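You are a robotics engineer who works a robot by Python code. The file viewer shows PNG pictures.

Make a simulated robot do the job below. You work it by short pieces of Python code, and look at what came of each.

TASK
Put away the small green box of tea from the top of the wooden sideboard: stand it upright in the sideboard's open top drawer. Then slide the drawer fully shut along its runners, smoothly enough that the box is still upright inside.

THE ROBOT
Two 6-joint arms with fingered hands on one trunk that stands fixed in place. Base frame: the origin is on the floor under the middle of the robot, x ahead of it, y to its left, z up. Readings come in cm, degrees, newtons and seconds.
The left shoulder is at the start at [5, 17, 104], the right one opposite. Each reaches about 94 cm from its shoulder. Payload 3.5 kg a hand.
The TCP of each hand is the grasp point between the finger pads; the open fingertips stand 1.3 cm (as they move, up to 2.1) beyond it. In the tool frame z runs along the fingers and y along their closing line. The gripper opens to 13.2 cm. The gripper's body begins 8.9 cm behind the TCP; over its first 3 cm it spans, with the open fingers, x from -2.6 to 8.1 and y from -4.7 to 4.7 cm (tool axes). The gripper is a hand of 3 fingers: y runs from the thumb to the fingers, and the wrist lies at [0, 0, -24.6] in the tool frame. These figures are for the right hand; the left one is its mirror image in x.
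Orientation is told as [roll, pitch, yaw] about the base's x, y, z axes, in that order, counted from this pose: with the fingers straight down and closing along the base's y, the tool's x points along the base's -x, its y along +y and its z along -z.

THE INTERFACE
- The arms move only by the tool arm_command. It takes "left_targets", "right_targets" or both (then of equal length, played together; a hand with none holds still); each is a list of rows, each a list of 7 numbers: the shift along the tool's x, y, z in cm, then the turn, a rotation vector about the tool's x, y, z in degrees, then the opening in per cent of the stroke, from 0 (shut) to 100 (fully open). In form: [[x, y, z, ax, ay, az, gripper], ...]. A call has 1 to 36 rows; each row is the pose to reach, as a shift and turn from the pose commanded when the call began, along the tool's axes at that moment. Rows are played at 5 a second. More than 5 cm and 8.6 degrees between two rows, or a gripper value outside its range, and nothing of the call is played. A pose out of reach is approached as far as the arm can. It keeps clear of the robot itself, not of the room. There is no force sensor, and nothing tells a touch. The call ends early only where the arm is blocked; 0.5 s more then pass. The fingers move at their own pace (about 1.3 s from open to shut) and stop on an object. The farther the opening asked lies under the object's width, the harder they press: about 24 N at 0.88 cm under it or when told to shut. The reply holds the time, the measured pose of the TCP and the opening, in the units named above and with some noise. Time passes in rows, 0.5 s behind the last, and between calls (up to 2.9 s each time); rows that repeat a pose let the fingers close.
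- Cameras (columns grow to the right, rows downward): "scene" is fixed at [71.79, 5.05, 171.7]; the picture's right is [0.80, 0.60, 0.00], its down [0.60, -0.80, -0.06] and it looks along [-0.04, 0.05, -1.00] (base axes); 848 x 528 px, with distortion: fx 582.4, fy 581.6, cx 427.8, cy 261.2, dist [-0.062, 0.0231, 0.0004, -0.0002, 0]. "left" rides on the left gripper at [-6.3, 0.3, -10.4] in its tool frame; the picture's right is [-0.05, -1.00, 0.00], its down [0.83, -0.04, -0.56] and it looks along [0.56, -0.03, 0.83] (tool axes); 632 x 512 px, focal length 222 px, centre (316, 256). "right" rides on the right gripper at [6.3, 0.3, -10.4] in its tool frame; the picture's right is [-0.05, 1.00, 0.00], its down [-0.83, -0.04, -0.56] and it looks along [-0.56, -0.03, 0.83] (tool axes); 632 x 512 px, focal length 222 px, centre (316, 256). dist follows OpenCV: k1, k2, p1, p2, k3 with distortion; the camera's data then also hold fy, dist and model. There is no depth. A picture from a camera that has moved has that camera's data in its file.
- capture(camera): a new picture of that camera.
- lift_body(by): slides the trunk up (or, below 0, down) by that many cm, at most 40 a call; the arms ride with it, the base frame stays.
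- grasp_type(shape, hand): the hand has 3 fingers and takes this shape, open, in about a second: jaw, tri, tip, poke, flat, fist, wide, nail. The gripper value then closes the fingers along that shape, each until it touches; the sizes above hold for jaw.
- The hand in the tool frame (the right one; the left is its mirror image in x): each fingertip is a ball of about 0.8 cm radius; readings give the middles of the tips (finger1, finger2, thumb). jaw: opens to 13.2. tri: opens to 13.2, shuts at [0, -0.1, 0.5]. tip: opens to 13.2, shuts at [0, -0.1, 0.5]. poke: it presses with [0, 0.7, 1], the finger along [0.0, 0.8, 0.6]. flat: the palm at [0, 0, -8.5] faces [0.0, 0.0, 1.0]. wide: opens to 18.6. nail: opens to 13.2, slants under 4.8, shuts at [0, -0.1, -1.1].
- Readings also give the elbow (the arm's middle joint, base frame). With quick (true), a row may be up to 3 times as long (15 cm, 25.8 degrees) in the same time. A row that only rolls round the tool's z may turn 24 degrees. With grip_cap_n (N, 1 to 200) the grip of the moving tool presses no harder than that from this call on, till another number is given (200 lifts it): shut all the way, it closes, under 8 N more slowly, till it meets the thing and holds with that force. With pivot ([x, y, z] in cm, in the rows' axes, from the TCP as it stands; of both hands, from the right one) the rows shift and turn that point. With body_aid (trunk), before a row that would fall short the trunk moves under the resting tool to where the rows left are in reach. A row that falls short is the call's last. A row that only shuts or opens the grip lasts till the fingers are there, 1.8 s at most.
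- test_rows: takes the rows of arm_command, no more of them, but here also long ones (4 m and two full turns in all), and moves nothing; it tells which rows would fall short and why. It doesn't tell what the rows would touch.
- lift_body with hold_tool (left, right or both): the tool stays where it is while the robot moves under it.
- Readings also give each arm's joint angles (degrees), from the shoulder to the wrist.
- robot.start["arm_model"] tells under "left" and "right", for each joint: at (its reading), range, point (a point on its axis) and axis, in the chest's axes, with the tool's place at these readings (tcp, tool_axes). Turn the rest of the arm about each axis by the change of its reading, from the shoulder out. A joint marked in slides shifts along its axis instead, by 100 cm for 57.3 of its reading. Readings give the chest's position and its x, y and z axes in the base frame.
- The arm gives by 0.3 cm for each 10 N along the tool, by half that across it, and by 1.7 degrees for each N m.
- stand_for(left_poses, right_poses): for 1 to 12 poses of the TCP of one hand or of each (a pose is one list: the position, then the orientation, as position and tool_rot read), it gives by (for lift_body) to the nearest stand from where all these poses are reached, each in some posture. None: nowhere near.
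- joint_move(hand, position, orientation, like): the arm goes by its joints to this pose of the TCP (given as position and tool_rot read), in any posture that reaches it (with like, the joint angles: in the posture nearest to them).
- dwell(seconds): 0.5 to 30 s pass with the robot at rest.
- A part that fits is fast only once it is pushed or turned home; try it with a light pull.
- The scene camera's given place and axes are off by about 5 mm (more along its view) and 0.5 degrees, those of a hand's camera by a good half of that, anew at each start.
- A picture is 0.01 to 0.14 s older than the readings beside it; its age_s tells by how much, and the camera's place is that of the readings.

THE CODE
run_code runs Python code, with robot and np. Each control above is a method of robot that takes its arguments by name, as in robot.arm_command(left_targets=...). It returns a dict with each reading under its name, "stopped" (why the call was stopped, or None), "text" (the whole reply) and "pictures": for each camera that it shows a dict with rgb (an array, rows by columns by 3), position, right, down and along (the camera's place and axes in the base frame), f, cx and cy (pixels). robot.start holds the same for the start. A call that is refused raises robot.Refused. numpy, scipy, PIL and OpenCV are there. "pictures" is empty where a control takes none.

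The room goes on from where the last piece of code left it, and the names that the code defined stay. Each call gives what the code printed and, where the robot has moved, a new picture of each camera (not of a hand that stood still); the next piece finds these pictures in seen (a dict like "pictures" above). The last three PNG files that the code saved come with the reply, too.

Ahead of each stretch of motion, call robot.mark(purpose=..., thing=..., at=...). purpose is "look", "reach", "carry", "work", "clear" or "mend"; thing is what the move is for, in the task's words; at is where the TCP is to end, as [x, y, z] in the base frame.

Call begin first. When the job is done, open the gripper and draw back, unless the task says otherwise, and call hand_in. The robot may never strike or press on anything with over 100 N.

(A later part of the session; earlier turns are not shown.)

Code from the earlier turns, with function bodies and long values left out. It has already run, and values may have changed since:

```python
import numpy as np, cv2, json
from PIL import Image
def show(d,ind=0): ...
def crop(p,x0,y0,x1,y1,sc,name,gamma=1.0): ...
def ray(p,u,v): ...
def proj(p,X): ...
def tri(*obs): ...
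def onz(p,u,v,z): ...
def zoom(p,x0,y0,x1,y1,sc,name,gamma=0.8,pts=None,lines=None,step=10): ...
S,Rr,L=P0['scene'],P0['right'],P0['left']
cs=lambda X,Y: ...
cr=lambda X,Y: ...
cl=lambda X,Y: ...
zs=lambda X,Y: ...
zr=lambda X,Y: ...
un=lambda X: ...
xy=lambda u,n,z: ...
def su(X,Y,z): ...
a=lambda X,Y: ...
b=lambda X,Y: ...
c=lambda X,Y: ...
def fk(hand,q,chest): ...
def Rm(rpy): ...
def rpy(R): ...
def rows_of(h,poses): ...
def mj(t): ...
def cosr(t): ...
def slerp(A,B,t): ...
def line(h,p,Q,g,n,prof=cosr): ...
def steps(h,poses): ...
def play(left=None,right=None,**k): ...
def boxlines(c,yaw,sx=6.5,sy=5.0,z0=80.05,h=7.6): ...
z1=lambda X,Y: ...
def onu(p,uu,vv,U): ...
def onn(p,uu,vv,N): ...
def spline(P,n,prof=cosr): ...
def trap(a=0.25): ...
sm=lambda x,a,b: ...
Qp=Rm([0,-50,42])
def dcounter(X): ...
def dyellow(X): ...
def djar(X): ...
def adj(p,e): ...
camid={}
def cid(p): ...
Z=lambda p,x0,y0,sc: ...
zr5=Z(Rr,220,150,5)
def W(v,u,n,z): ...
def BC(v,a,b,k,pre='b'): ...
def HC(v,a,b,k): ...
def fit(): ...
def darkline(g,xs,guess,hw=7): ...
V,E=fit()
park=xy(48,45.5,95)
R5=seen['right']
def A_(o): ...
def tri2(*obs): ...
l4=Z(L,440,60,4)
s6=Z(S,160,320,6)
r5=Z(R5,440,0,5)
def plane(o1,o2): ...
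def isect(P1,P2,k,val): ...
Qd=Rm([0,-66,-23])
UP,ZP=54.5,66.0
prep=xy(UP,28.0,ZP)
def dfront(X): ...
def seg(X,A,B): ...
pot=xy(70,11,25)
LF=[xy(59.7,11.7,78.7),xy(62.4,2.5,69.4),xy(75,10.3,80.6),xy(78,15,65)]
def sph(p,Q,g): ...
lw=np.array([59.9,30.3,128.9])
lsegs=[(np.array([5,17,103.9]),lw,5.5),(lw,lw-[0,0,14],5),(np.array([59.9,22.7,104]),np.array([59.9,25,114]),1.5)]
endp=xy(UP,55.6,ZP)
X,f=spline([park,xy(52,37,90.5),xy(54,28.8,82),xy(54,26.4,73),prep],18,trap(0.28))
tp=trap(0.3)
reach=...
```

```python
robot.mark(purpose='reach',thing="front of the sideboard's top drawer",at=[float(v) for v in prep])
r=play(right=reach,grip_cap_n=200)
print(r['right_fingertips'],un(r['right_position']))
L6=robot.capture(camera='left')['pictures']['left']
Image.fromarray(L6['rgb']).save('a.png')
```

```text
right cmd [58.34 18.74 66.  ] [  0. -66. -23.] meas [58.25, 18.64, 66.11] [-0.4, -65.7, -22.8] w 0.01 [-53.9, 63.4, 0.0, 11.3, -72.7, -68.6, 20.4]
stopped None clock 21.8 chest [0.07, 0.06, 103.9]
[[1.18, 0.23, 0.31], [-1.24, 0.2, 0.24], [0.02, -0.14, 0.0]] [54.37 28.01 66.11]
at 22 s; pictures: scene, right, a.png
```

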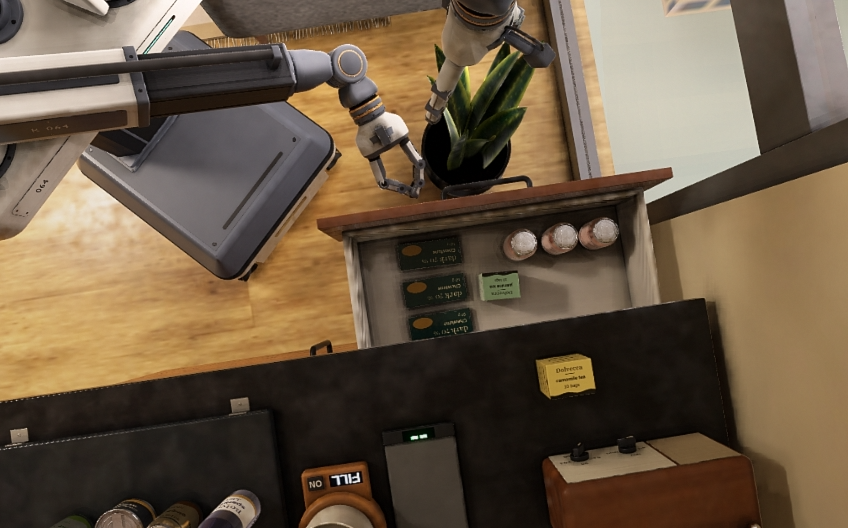

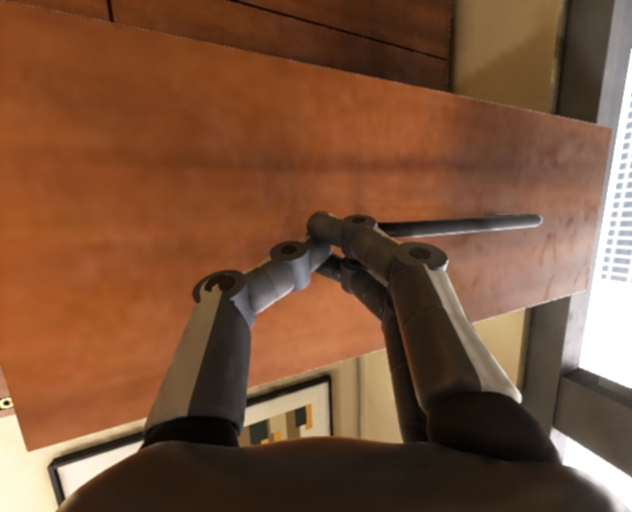

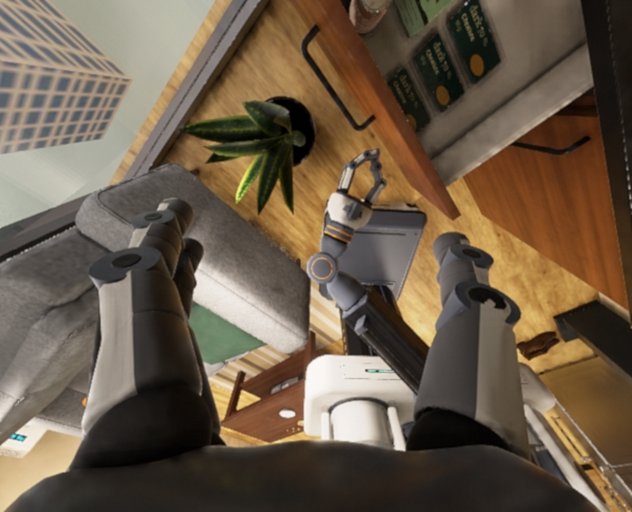

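```python
R6=seen['right'];S6=seen['scene'];camid[id(R6)]=1;camid[id(S6)]=0;camid[id(L6)]=2
zoom(R6,400,0,632,310,4,'a.png',0.6,step=20)
zoom(R6,0,0,300,100,4,'b.png',0.6,step=20)
zoom(L6,320,100,440,240,7,'c.png',0.7,step=20)
```

```text
at 22 s; pictures: a.png, b.png, c.png
```

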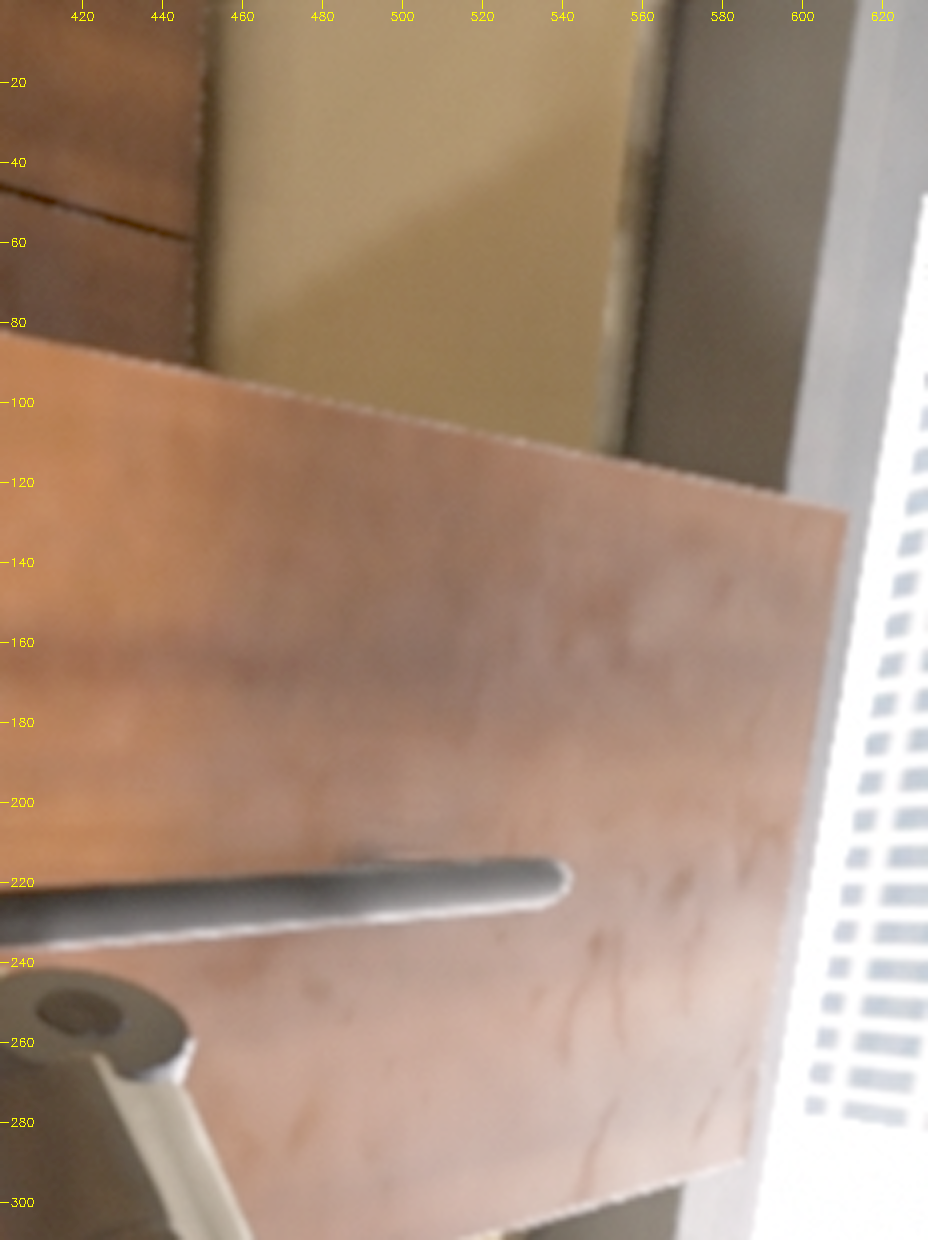

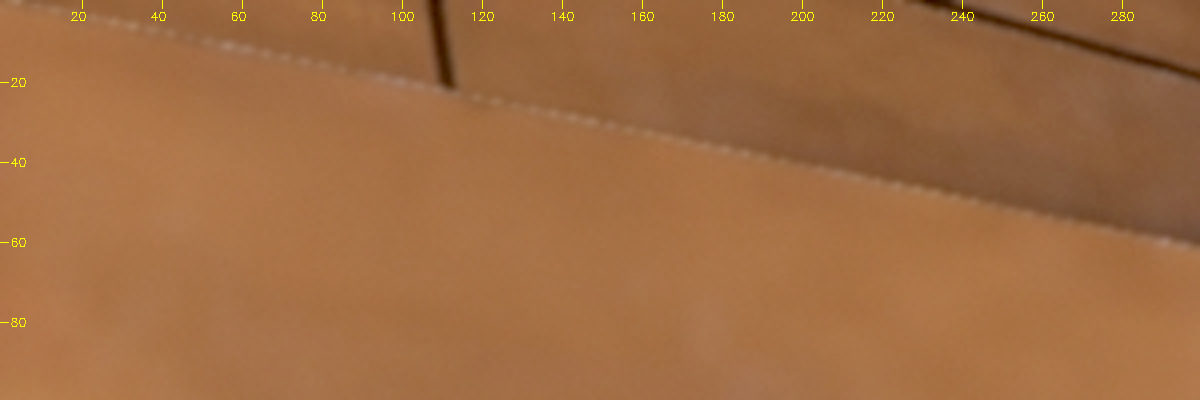

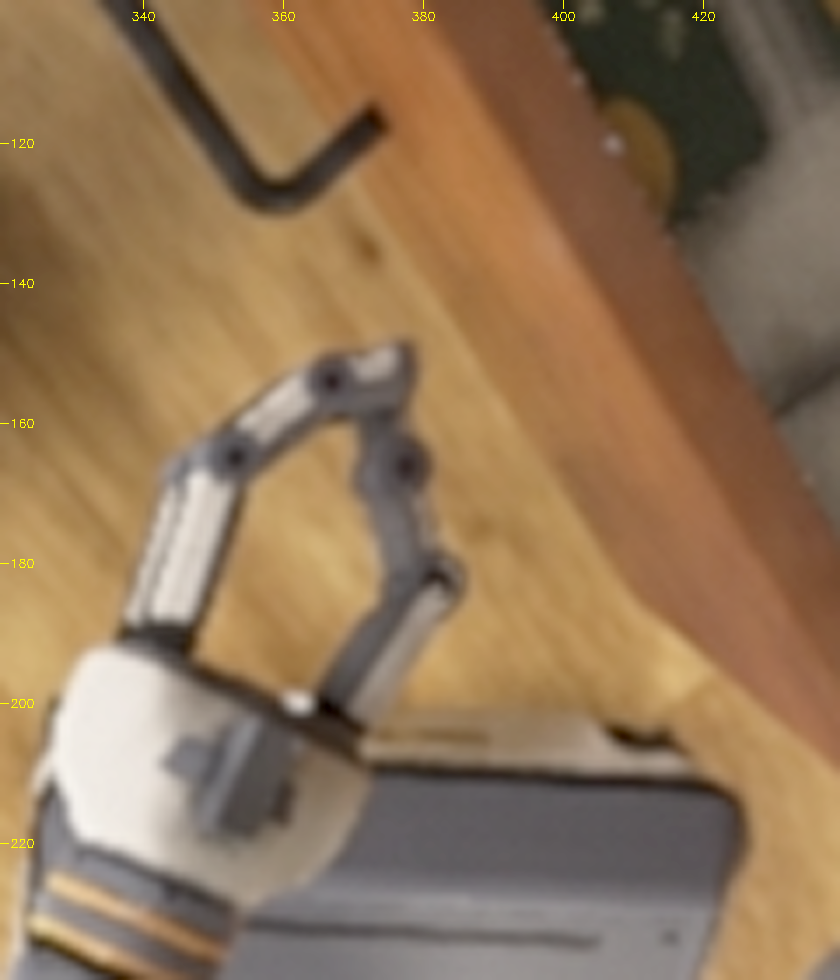

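```python
print('open front far edge',onu(*A_((R6,611.5,127.5)),V['fu1']),onu(*A_((R6,585,289)),V['fu1']))
print('open front near top',onu(*A_((R6,27,450)),V['fu0']))
print('shut far edge',onu(*A_((R6,448,59.5)),V['fu1']),onu(*A_((R6,451,5)),V['fu1']))
print('shut near gap',onu(*A_((R6,111,21)),V['fu0']-0.15),onu(*A_((R6,108,1)),V['fu0']-.15))
print('gap by planes',isect(plane((R6,111,21),(R6,108,1)),plane(l4(455,222),l4(628,226)),2,40))
print('front bottom',onn(*A_((R6,300,60.5)),32.06),onn(*A_((R6,500,105)),32.06))
print('lower gap',onn(*A_((R6,240,2.5)),56.7),onn(*A_((R6,440,58)),56.7))
```

```text
open front far edge [97.49 31.74 54.82] [97.49 31.78 76.68]
open front near top [38.43 31.47 76.38]
shut far edge [97.49 56.59 32.03] [97.49 56.47 22.05]
shut near gap [38.28 55.79 38.62] [38.28 55.95 36.32]
gap by planes [38.14 56.12 40.  ]
front bottom [55.44 32.06 54.29] [75.83 32.06 54.57]
lower gap [54.63 56.7  31.9 ] [95.3  56.7  32.07]
at 22 s; pictures: none, as the robot has not moved
```

```python
NEND=55.2
v=np.interp(np.arange(32),[0,2,6,11,20,27,31],[0.2,0.5,0.6,1.35,1.35,0.45,0.12]);ns=28+np.cumsum(v)/v.sum()*(NEND-28)
print(ns)
robot.mark(purpose='work',thing="sideboard's top drawer",at=[float(q) for q in xy(UP,NEND,ZP)])
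ps=[(xy(UP,n_,ZP),Qd,0) for n_ in ns]
r=play(right=ps)
print(r['right_fingertips'],un(r['right_position']))
L7=robot.capture(camera='left')['pictures']['left']
Image.fromarray(L7['rgb']).save('a.png')
```

```text
[28.2  28.54 29.04 29.56 30.1  30.67 31.26 32.   32.89 33.93 35.11 36.45
 37.78 39.12 40.45 41.79 43.12 44.45 45.79 47.12 48.46 49.66 50.74 51.7
 52.52 53.22 53.79 54.24 54.6  54.88 55.08 55.2 ]
right cmd [77.57 -0.49 66.  ] [  0. -66. -23.] meas [77.3, -0.31, 65.94] [-0.7, -65.7, -22.4] w 0.01 [-26.3, 64.2, 0.0, 12.5, -80.9, -44.5, 12.6]
stopped None clock 28.5 chest [0.05, 0.06, 103.9]
[[1.18, 0.23, 0.31], [-1.22, 0.11, 0.31], [-0.02, -0.06, 0.06]] [54.44 54.88 65.94]
at 29 s; pictures: scene, right, a.png
```

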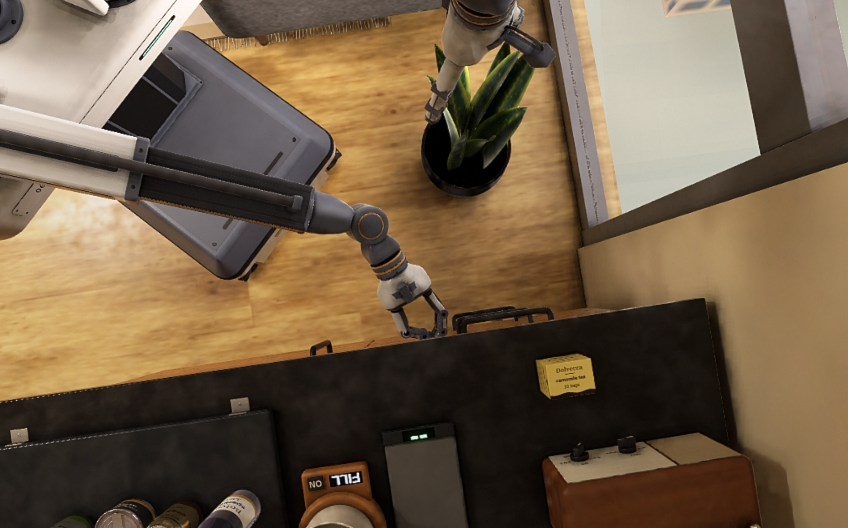

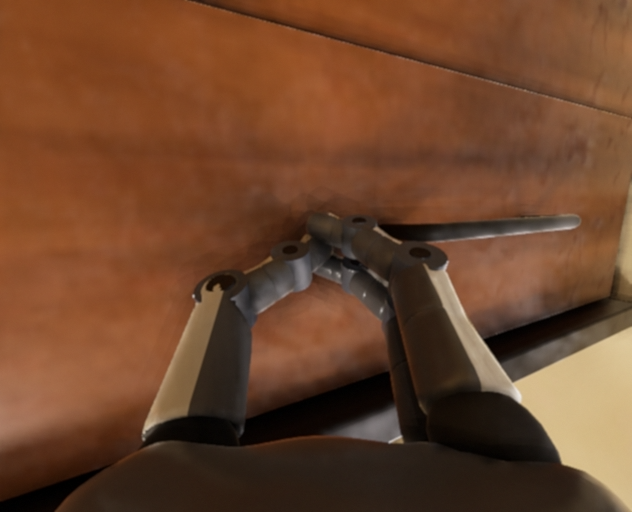

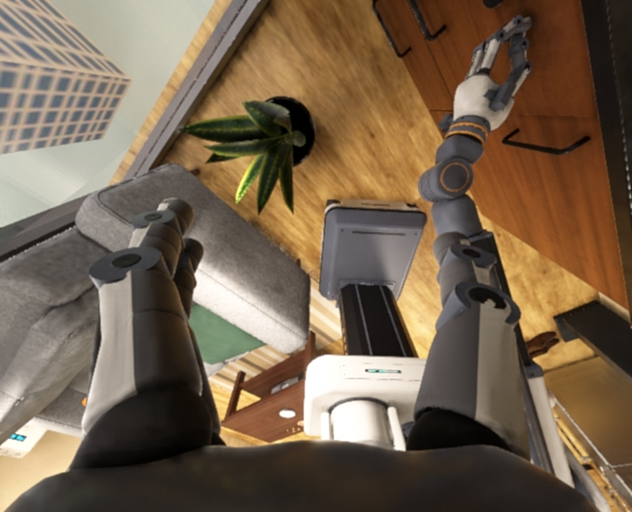

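```python
R7=seen['right'];S7=seen['scene'];camid[id(R7)]=1;camid[id(S7)]=0;camid[id(L7)]=2
zoom(S7,435,290,575,345,9,'a.png',0.6,step=10)
zoom(L7,360,0,632,180,5,'b.png',0.6,step=20)
zoom(R7,150,0,632,260,3,'c.png',0.7,step=20)
```

```text
at 29 s; pictures: a.png, b.png, c.png
```

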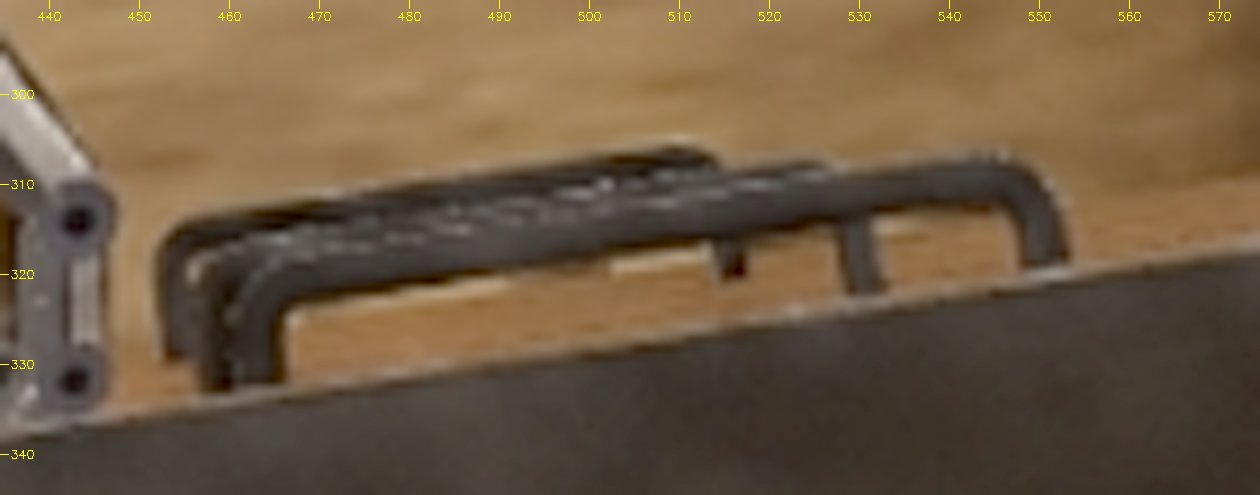

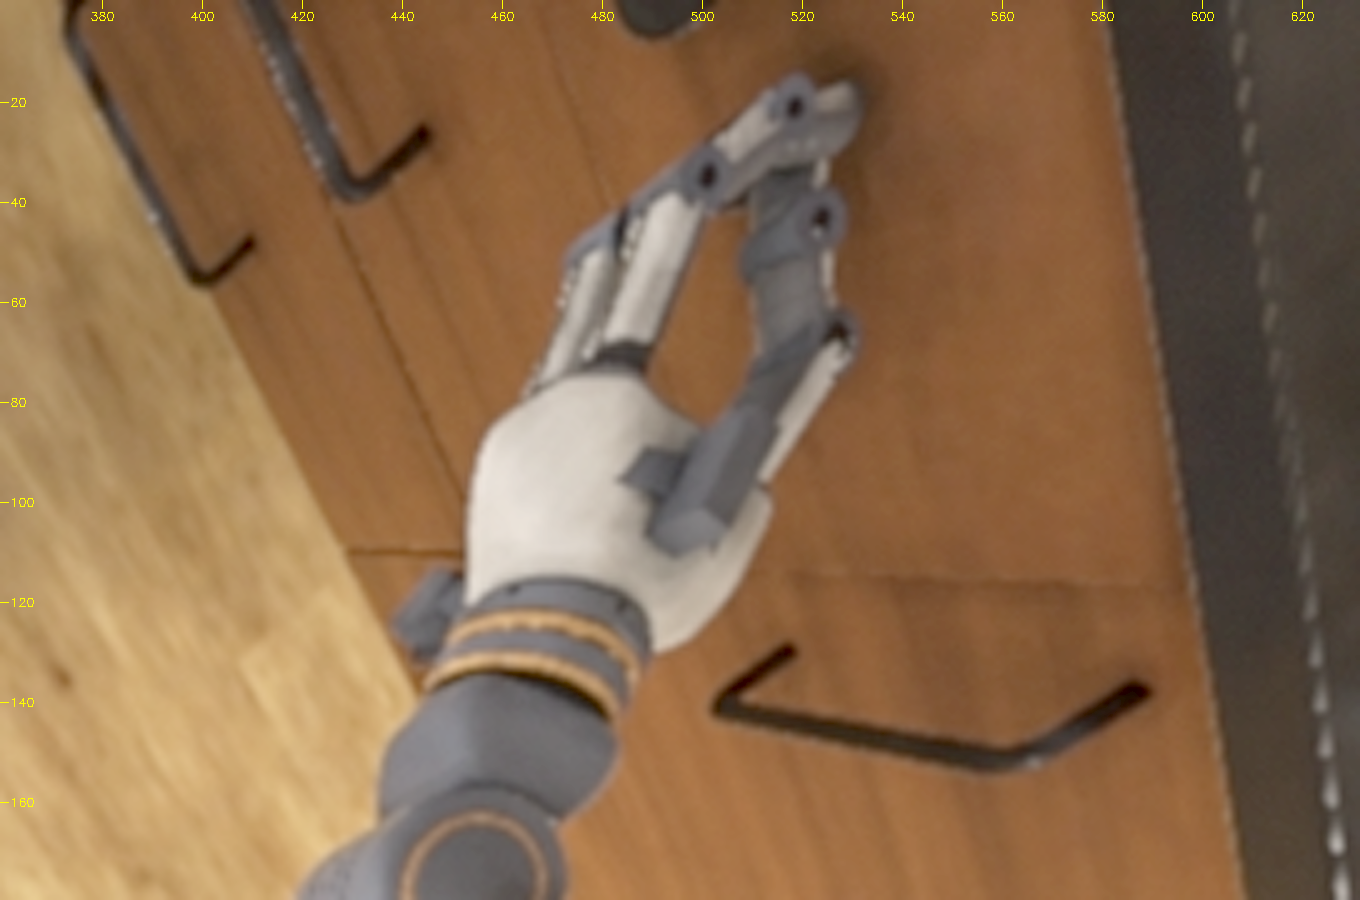

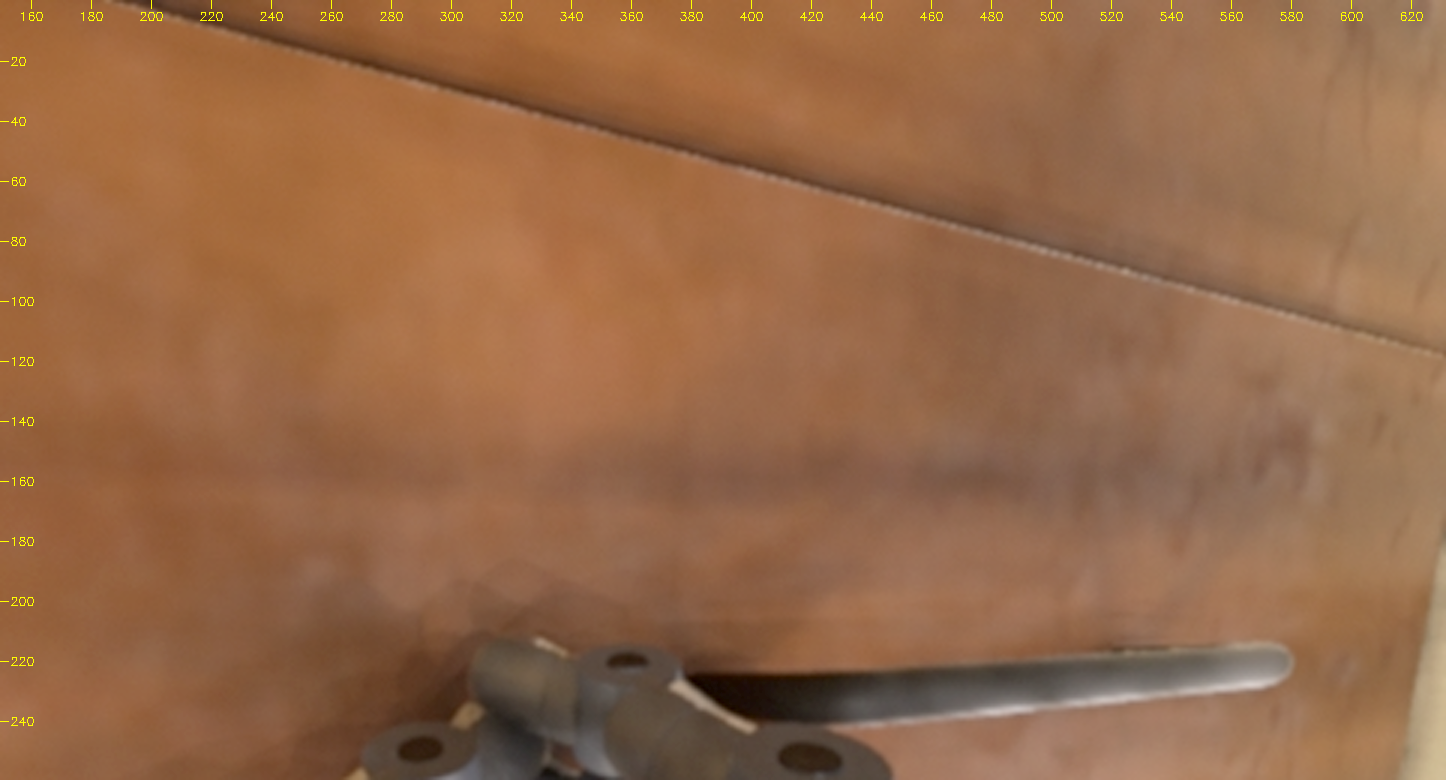

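```python
s9=Z(S7,435,290,9);l5=Z(L7,360,0,5)
print('top outer',un(onz(*A_(s9(950,160)),65.7)),'inner',un(onz(*A_(s9(950,207)),65.7)),un(onz(*A_(s9(400,300)),65.7)))
print('2nd outer',un(onz(*A_(s9(790,162)),43.2)))
print('3rd outer',un(onz(*A_(s9(660,148)),20.8)),un(onz(*A_(s9(230,213)),20.8)))
print('near bends',tri2(s9(215,262),l5(352,190)),tri2(s9(178,238),l5(203,278)))
print('top bend',onu(*A_(l5(655,20)),60.5), tri2(s9(262,300),l5(655,20)))
print('feet',onu(*A_(l5(428,132)),60.3),onu(*A_(l5(253,241)),60.3))
print('door handle outer',un(onz(*A_(s6(915,157)),70.7)))
zoom(S7,430,285,580,350,9,'a.png',0.6,lines=[(W(V,58,53.3-0.45,z),W(V,78,53.3-0.45,z)) for z in(65.7,43.2,20.8)])
```

```text
top outer [74.29 52.26 65.7 ] inner [74.14 53.2  65.7 ] [62.93 53.39 65.7 ]
2nd outer [74.62 52.85 43.2 ]
3rd outer [74.5  52.91 20.8 ] [62.04 52.92 20.8 ]
near bends (array([60.35, 53.13, 43.7 ]), [0.02, 0.02]) (array([60.43, 53.39, 20.92]), [0.03, 0.03])
top bend [60.5  51.37 68.22] (array([60.13, 52.96, 65.49]), [0.08, 0.08])
feet [60.3  54.64 47.97] [60.3  54.79 26.2 ]
door handle outer [33.6  52.75 70.7 ]
at 29 s; pictures: a.png
```

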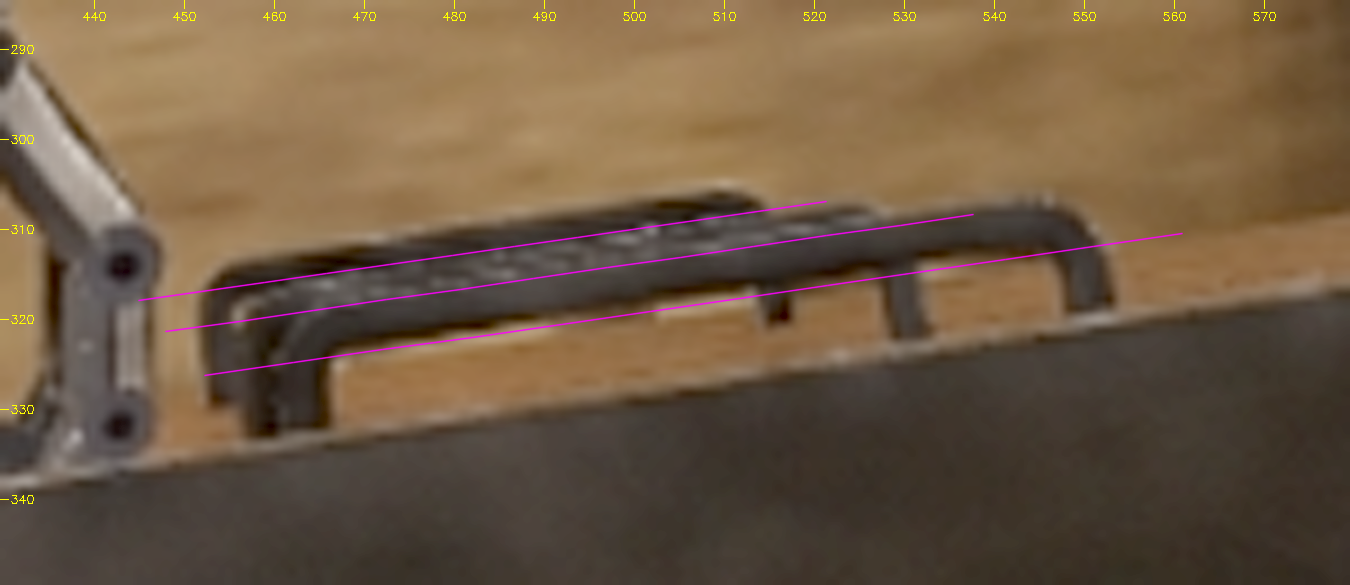

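```python
NEND=56.0
robot.mark(purpose='work',thing="sideboard's top drawer",at=[float(q) for q in xy(UP,NEND,ZP)])
r=play(right=line('right',xy(UP,NEND,ZP),Qd,0,4))
print(r['right_fingertips'],un(r['right_position']))
L8=robot.capture(camera='left')['pictures']['left'];S8=robot.capture(camera='scene')['pictures']['scene'];R8=robot.capture(camera='right')['pictures']['right']
camid[id(R8)]=1;camid[id(S8)]=0;camid[id(L8)]=2
zoom(S8,435,290,575,345,9,'a.png',0.6,step=10)
zoom(L8,360,0,632,180,5,'b.png',0.6,step=20)
```

```text
right cmd [78.14 -1.06 66.  ] [  0. -66. -23.] meas [77.7, -0.57, 66.05] [-0.6, -65.5, -22.3] w 0.01 [-25.7, 64.4, 0.0, 12.6, -80.8, -43.9, 12.2]
stopped None clock 29.4 chest [0.11, 0.1, 103.94]
[[1.18, 0.23, 0.31], [-1.22, 0.11, 0.31], [-0.02, -0.06, 0.06]] [54.54 55.35 66.05]
at 29 s; pictures: scene, right, a.png, b.png
```

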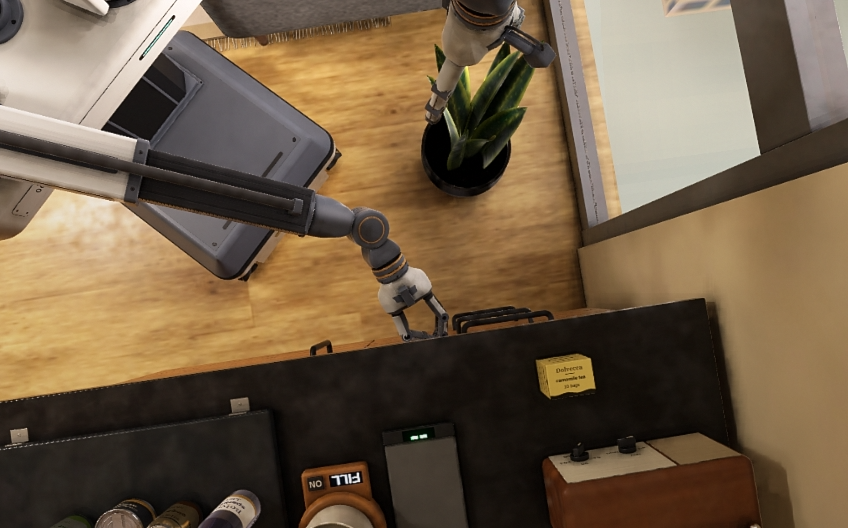

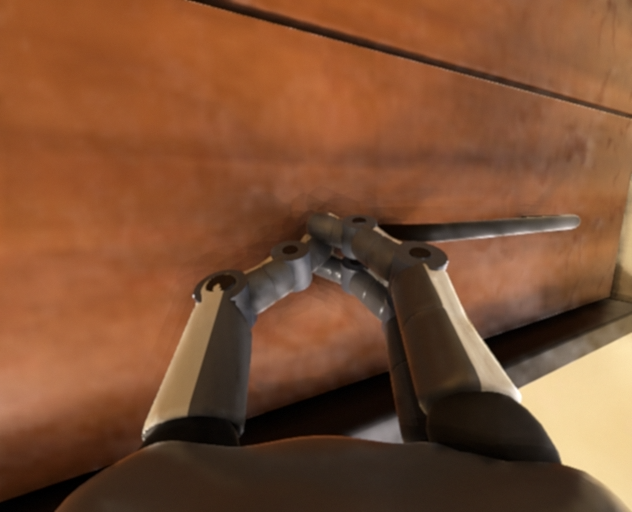

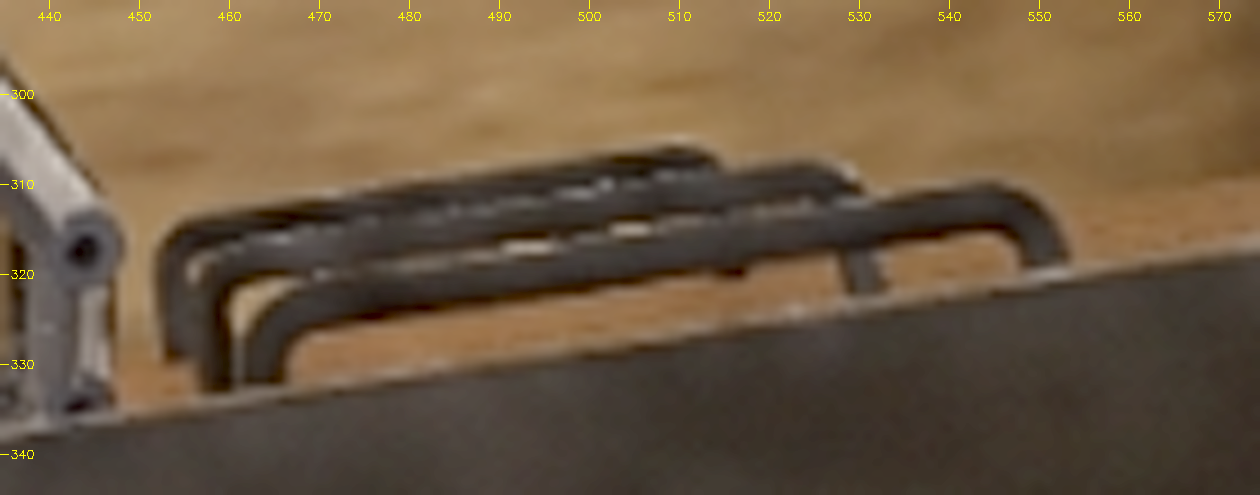

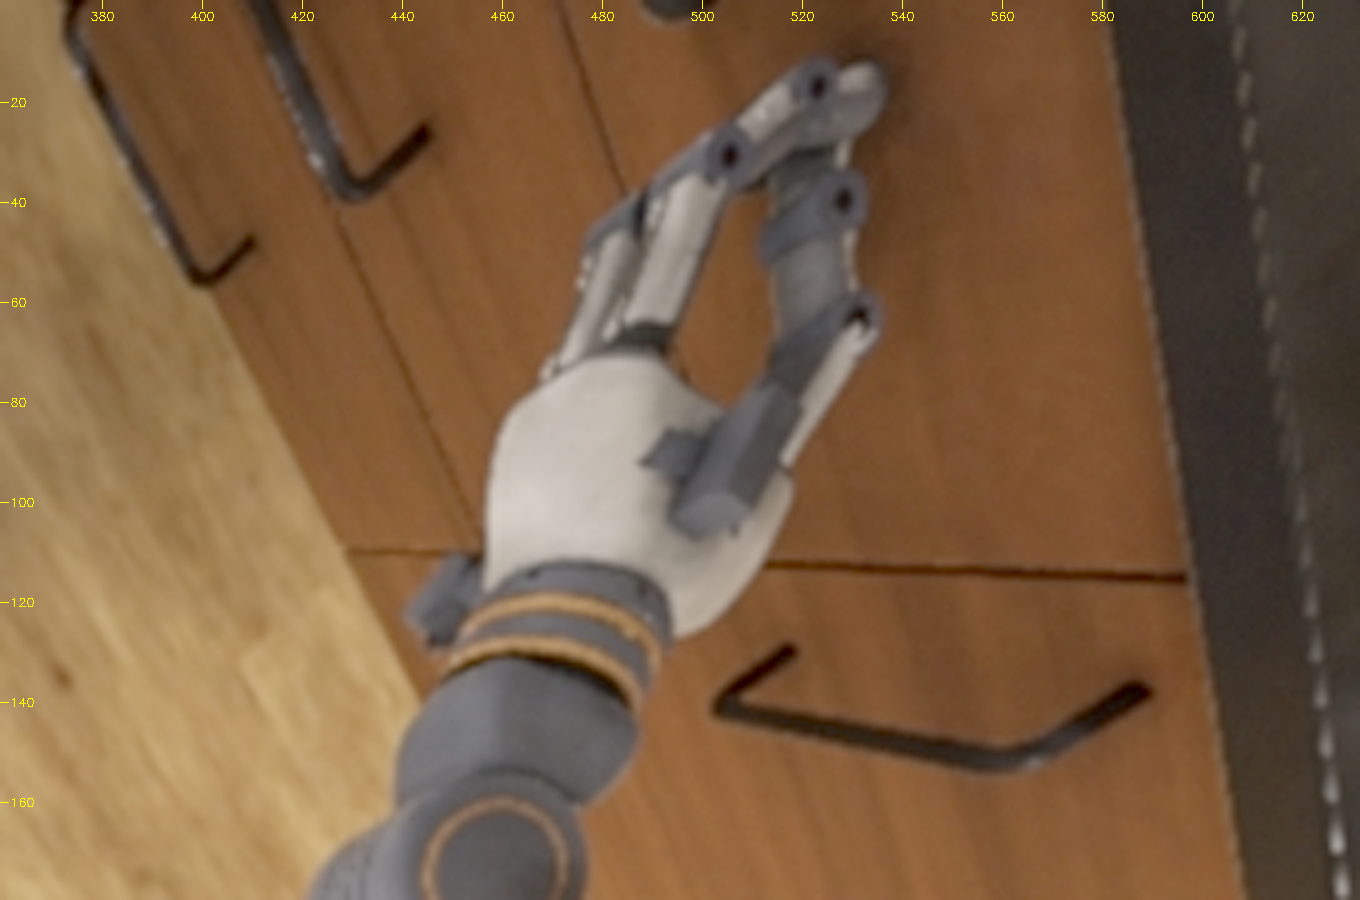

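```python
endc=xy(51.5,39,70)
robot.mark(purpose='clear',thing="sideboard's top drawer",at=[float(q) for q in endc])
X,f=spline([xy(UP,NEND,ZP),xy(54.1,51,66.3),endc],11,cosr)
ps=[(x,Qd,100*sm(k,0.3,1.0)) for x,k in zip(X,f)]
t=robot.test_rows(right_targets=rows_of('right',ps))['text'];print(t,steps('right',ps))
assert 'every row is in reach' in t
r=play(right=ps)
L9=robot.capture(camera='left')['pictures']['left'];S9=robot.capture(camera='scene')['pictures']['scene']
camid[id(S9)]=0
zoom(S9,435,290,575,345,9,'a.png',0.6,step=10)
zoom(L9,360,0,632,180,5,'b.png',0.6,step=20)
gg=lambda p:cv2.cvtColor(p['rgb'],cv2.COLOR_RGB2GRAY).astype(np.float32)
print('handle shift since push',cv2.phaseCorrelate(gg(S8)[303:321,530:558].copy(),gg(S9)[303:321,530:558].copy()))
s9=Z(S9,435,290,9);print('top handle outer',un(onz(*A_(s9(950,186)),65.7)))
Image.fromarray(np.abs(S9['rgb'].astype(int)-S['rgb'].astype(int)).clip(0,85).astype(np.uint8)*3).save('c.png')
```

```text
every row is in reach
right fingertips at the last pose, as now bent (base frame): [[63.8, 9.0, 68.9], [64.7, 8.5, 71.1], [64.0, 8.6, 70.0]] (np.float64(2.5438089234448693), np.float64(0.0))
right cmd [63.99  8.84 70.  ] [  0. -66. -23.] meas [63.84, 8.77, 70.13] [0.3, -65.9, -23.2] w 11.18 [-42.2, 65.2, 0.0, 8.3, -75.8, -58.6, 15.5]
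stopped None clock 32.1 chest [0.13, 0.07, 103.94]
handle shift since push ((-0.028770353282144612, -0.10341751860631909), 1.0076775210875053)
top handle outer [74.21 52.78 65.7 ]
at 32 s; pictures: scene, right, a.png, b.png, c.png
```

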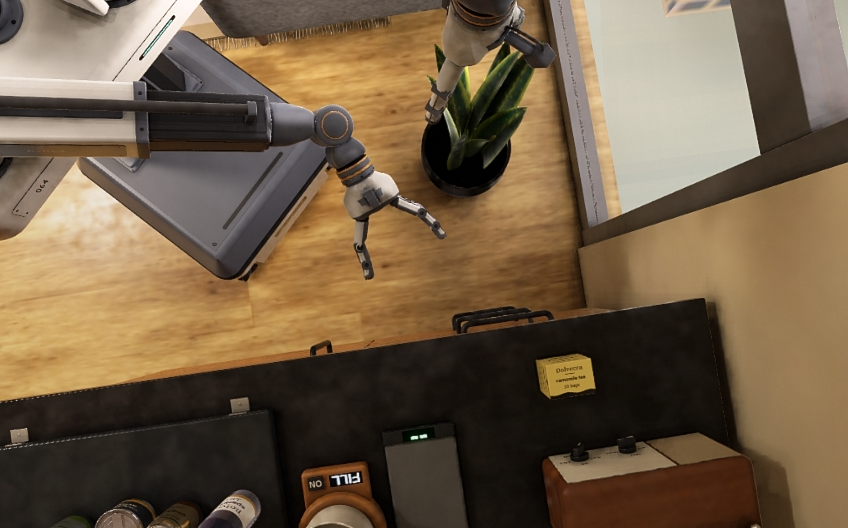

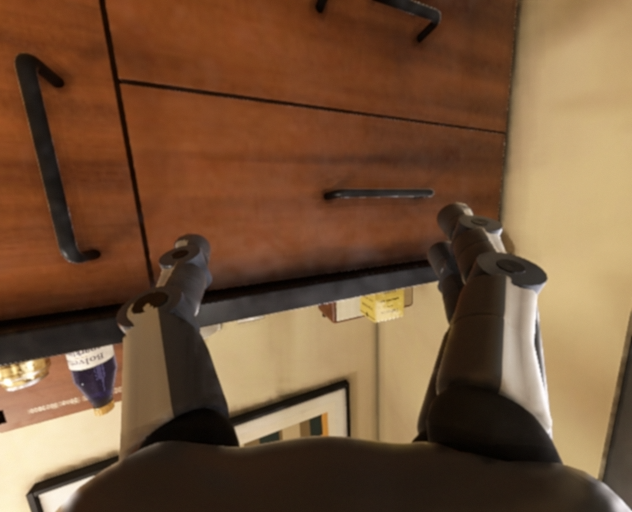

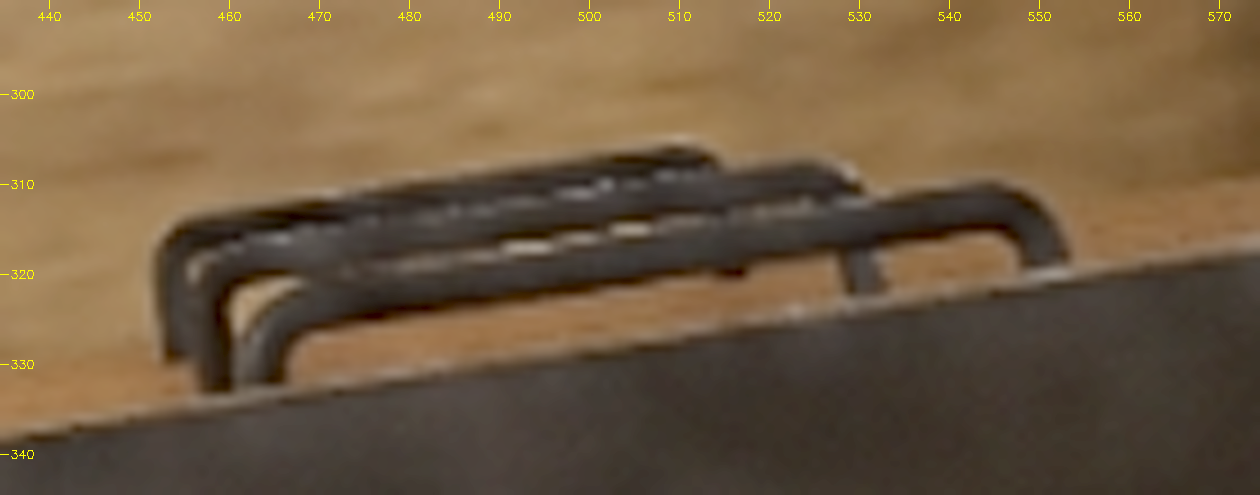

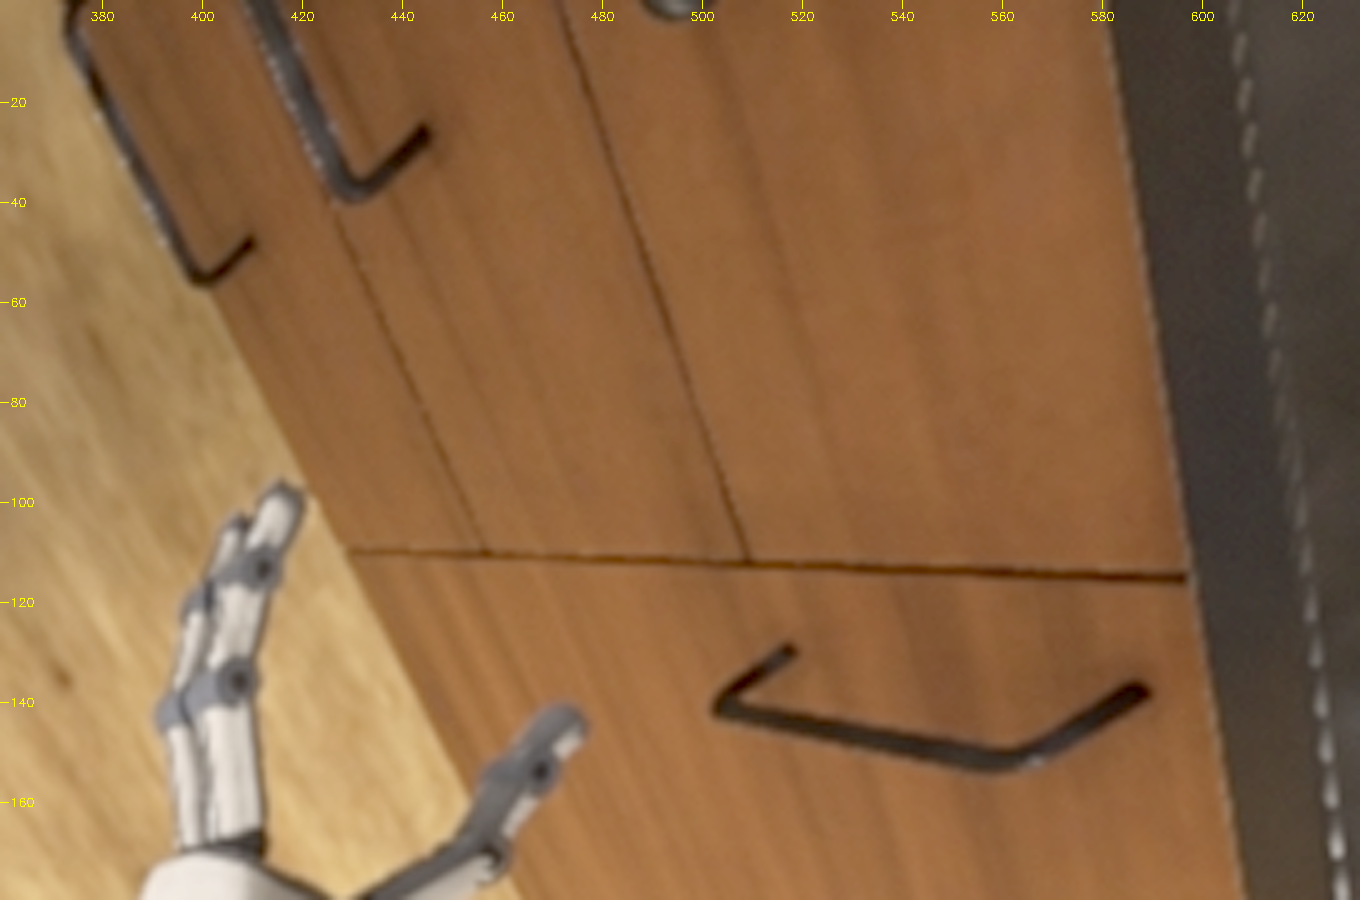

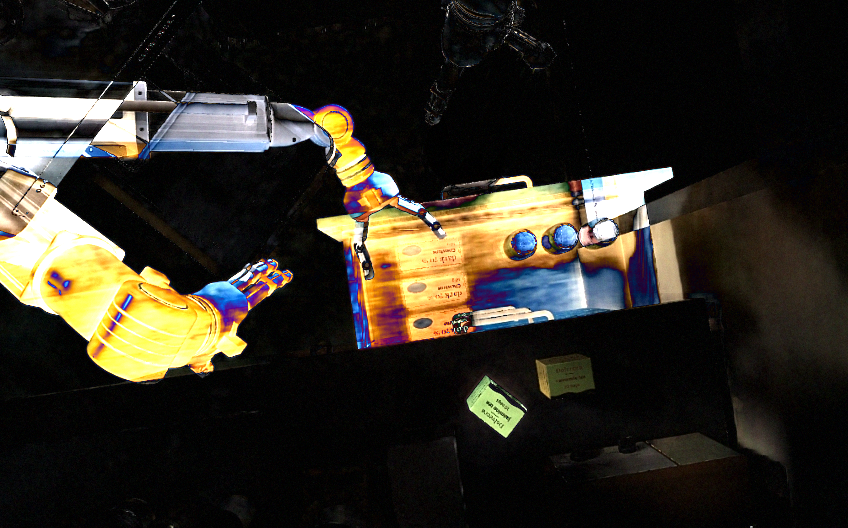

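Request:
hand_in()

```text
Handed in.
```

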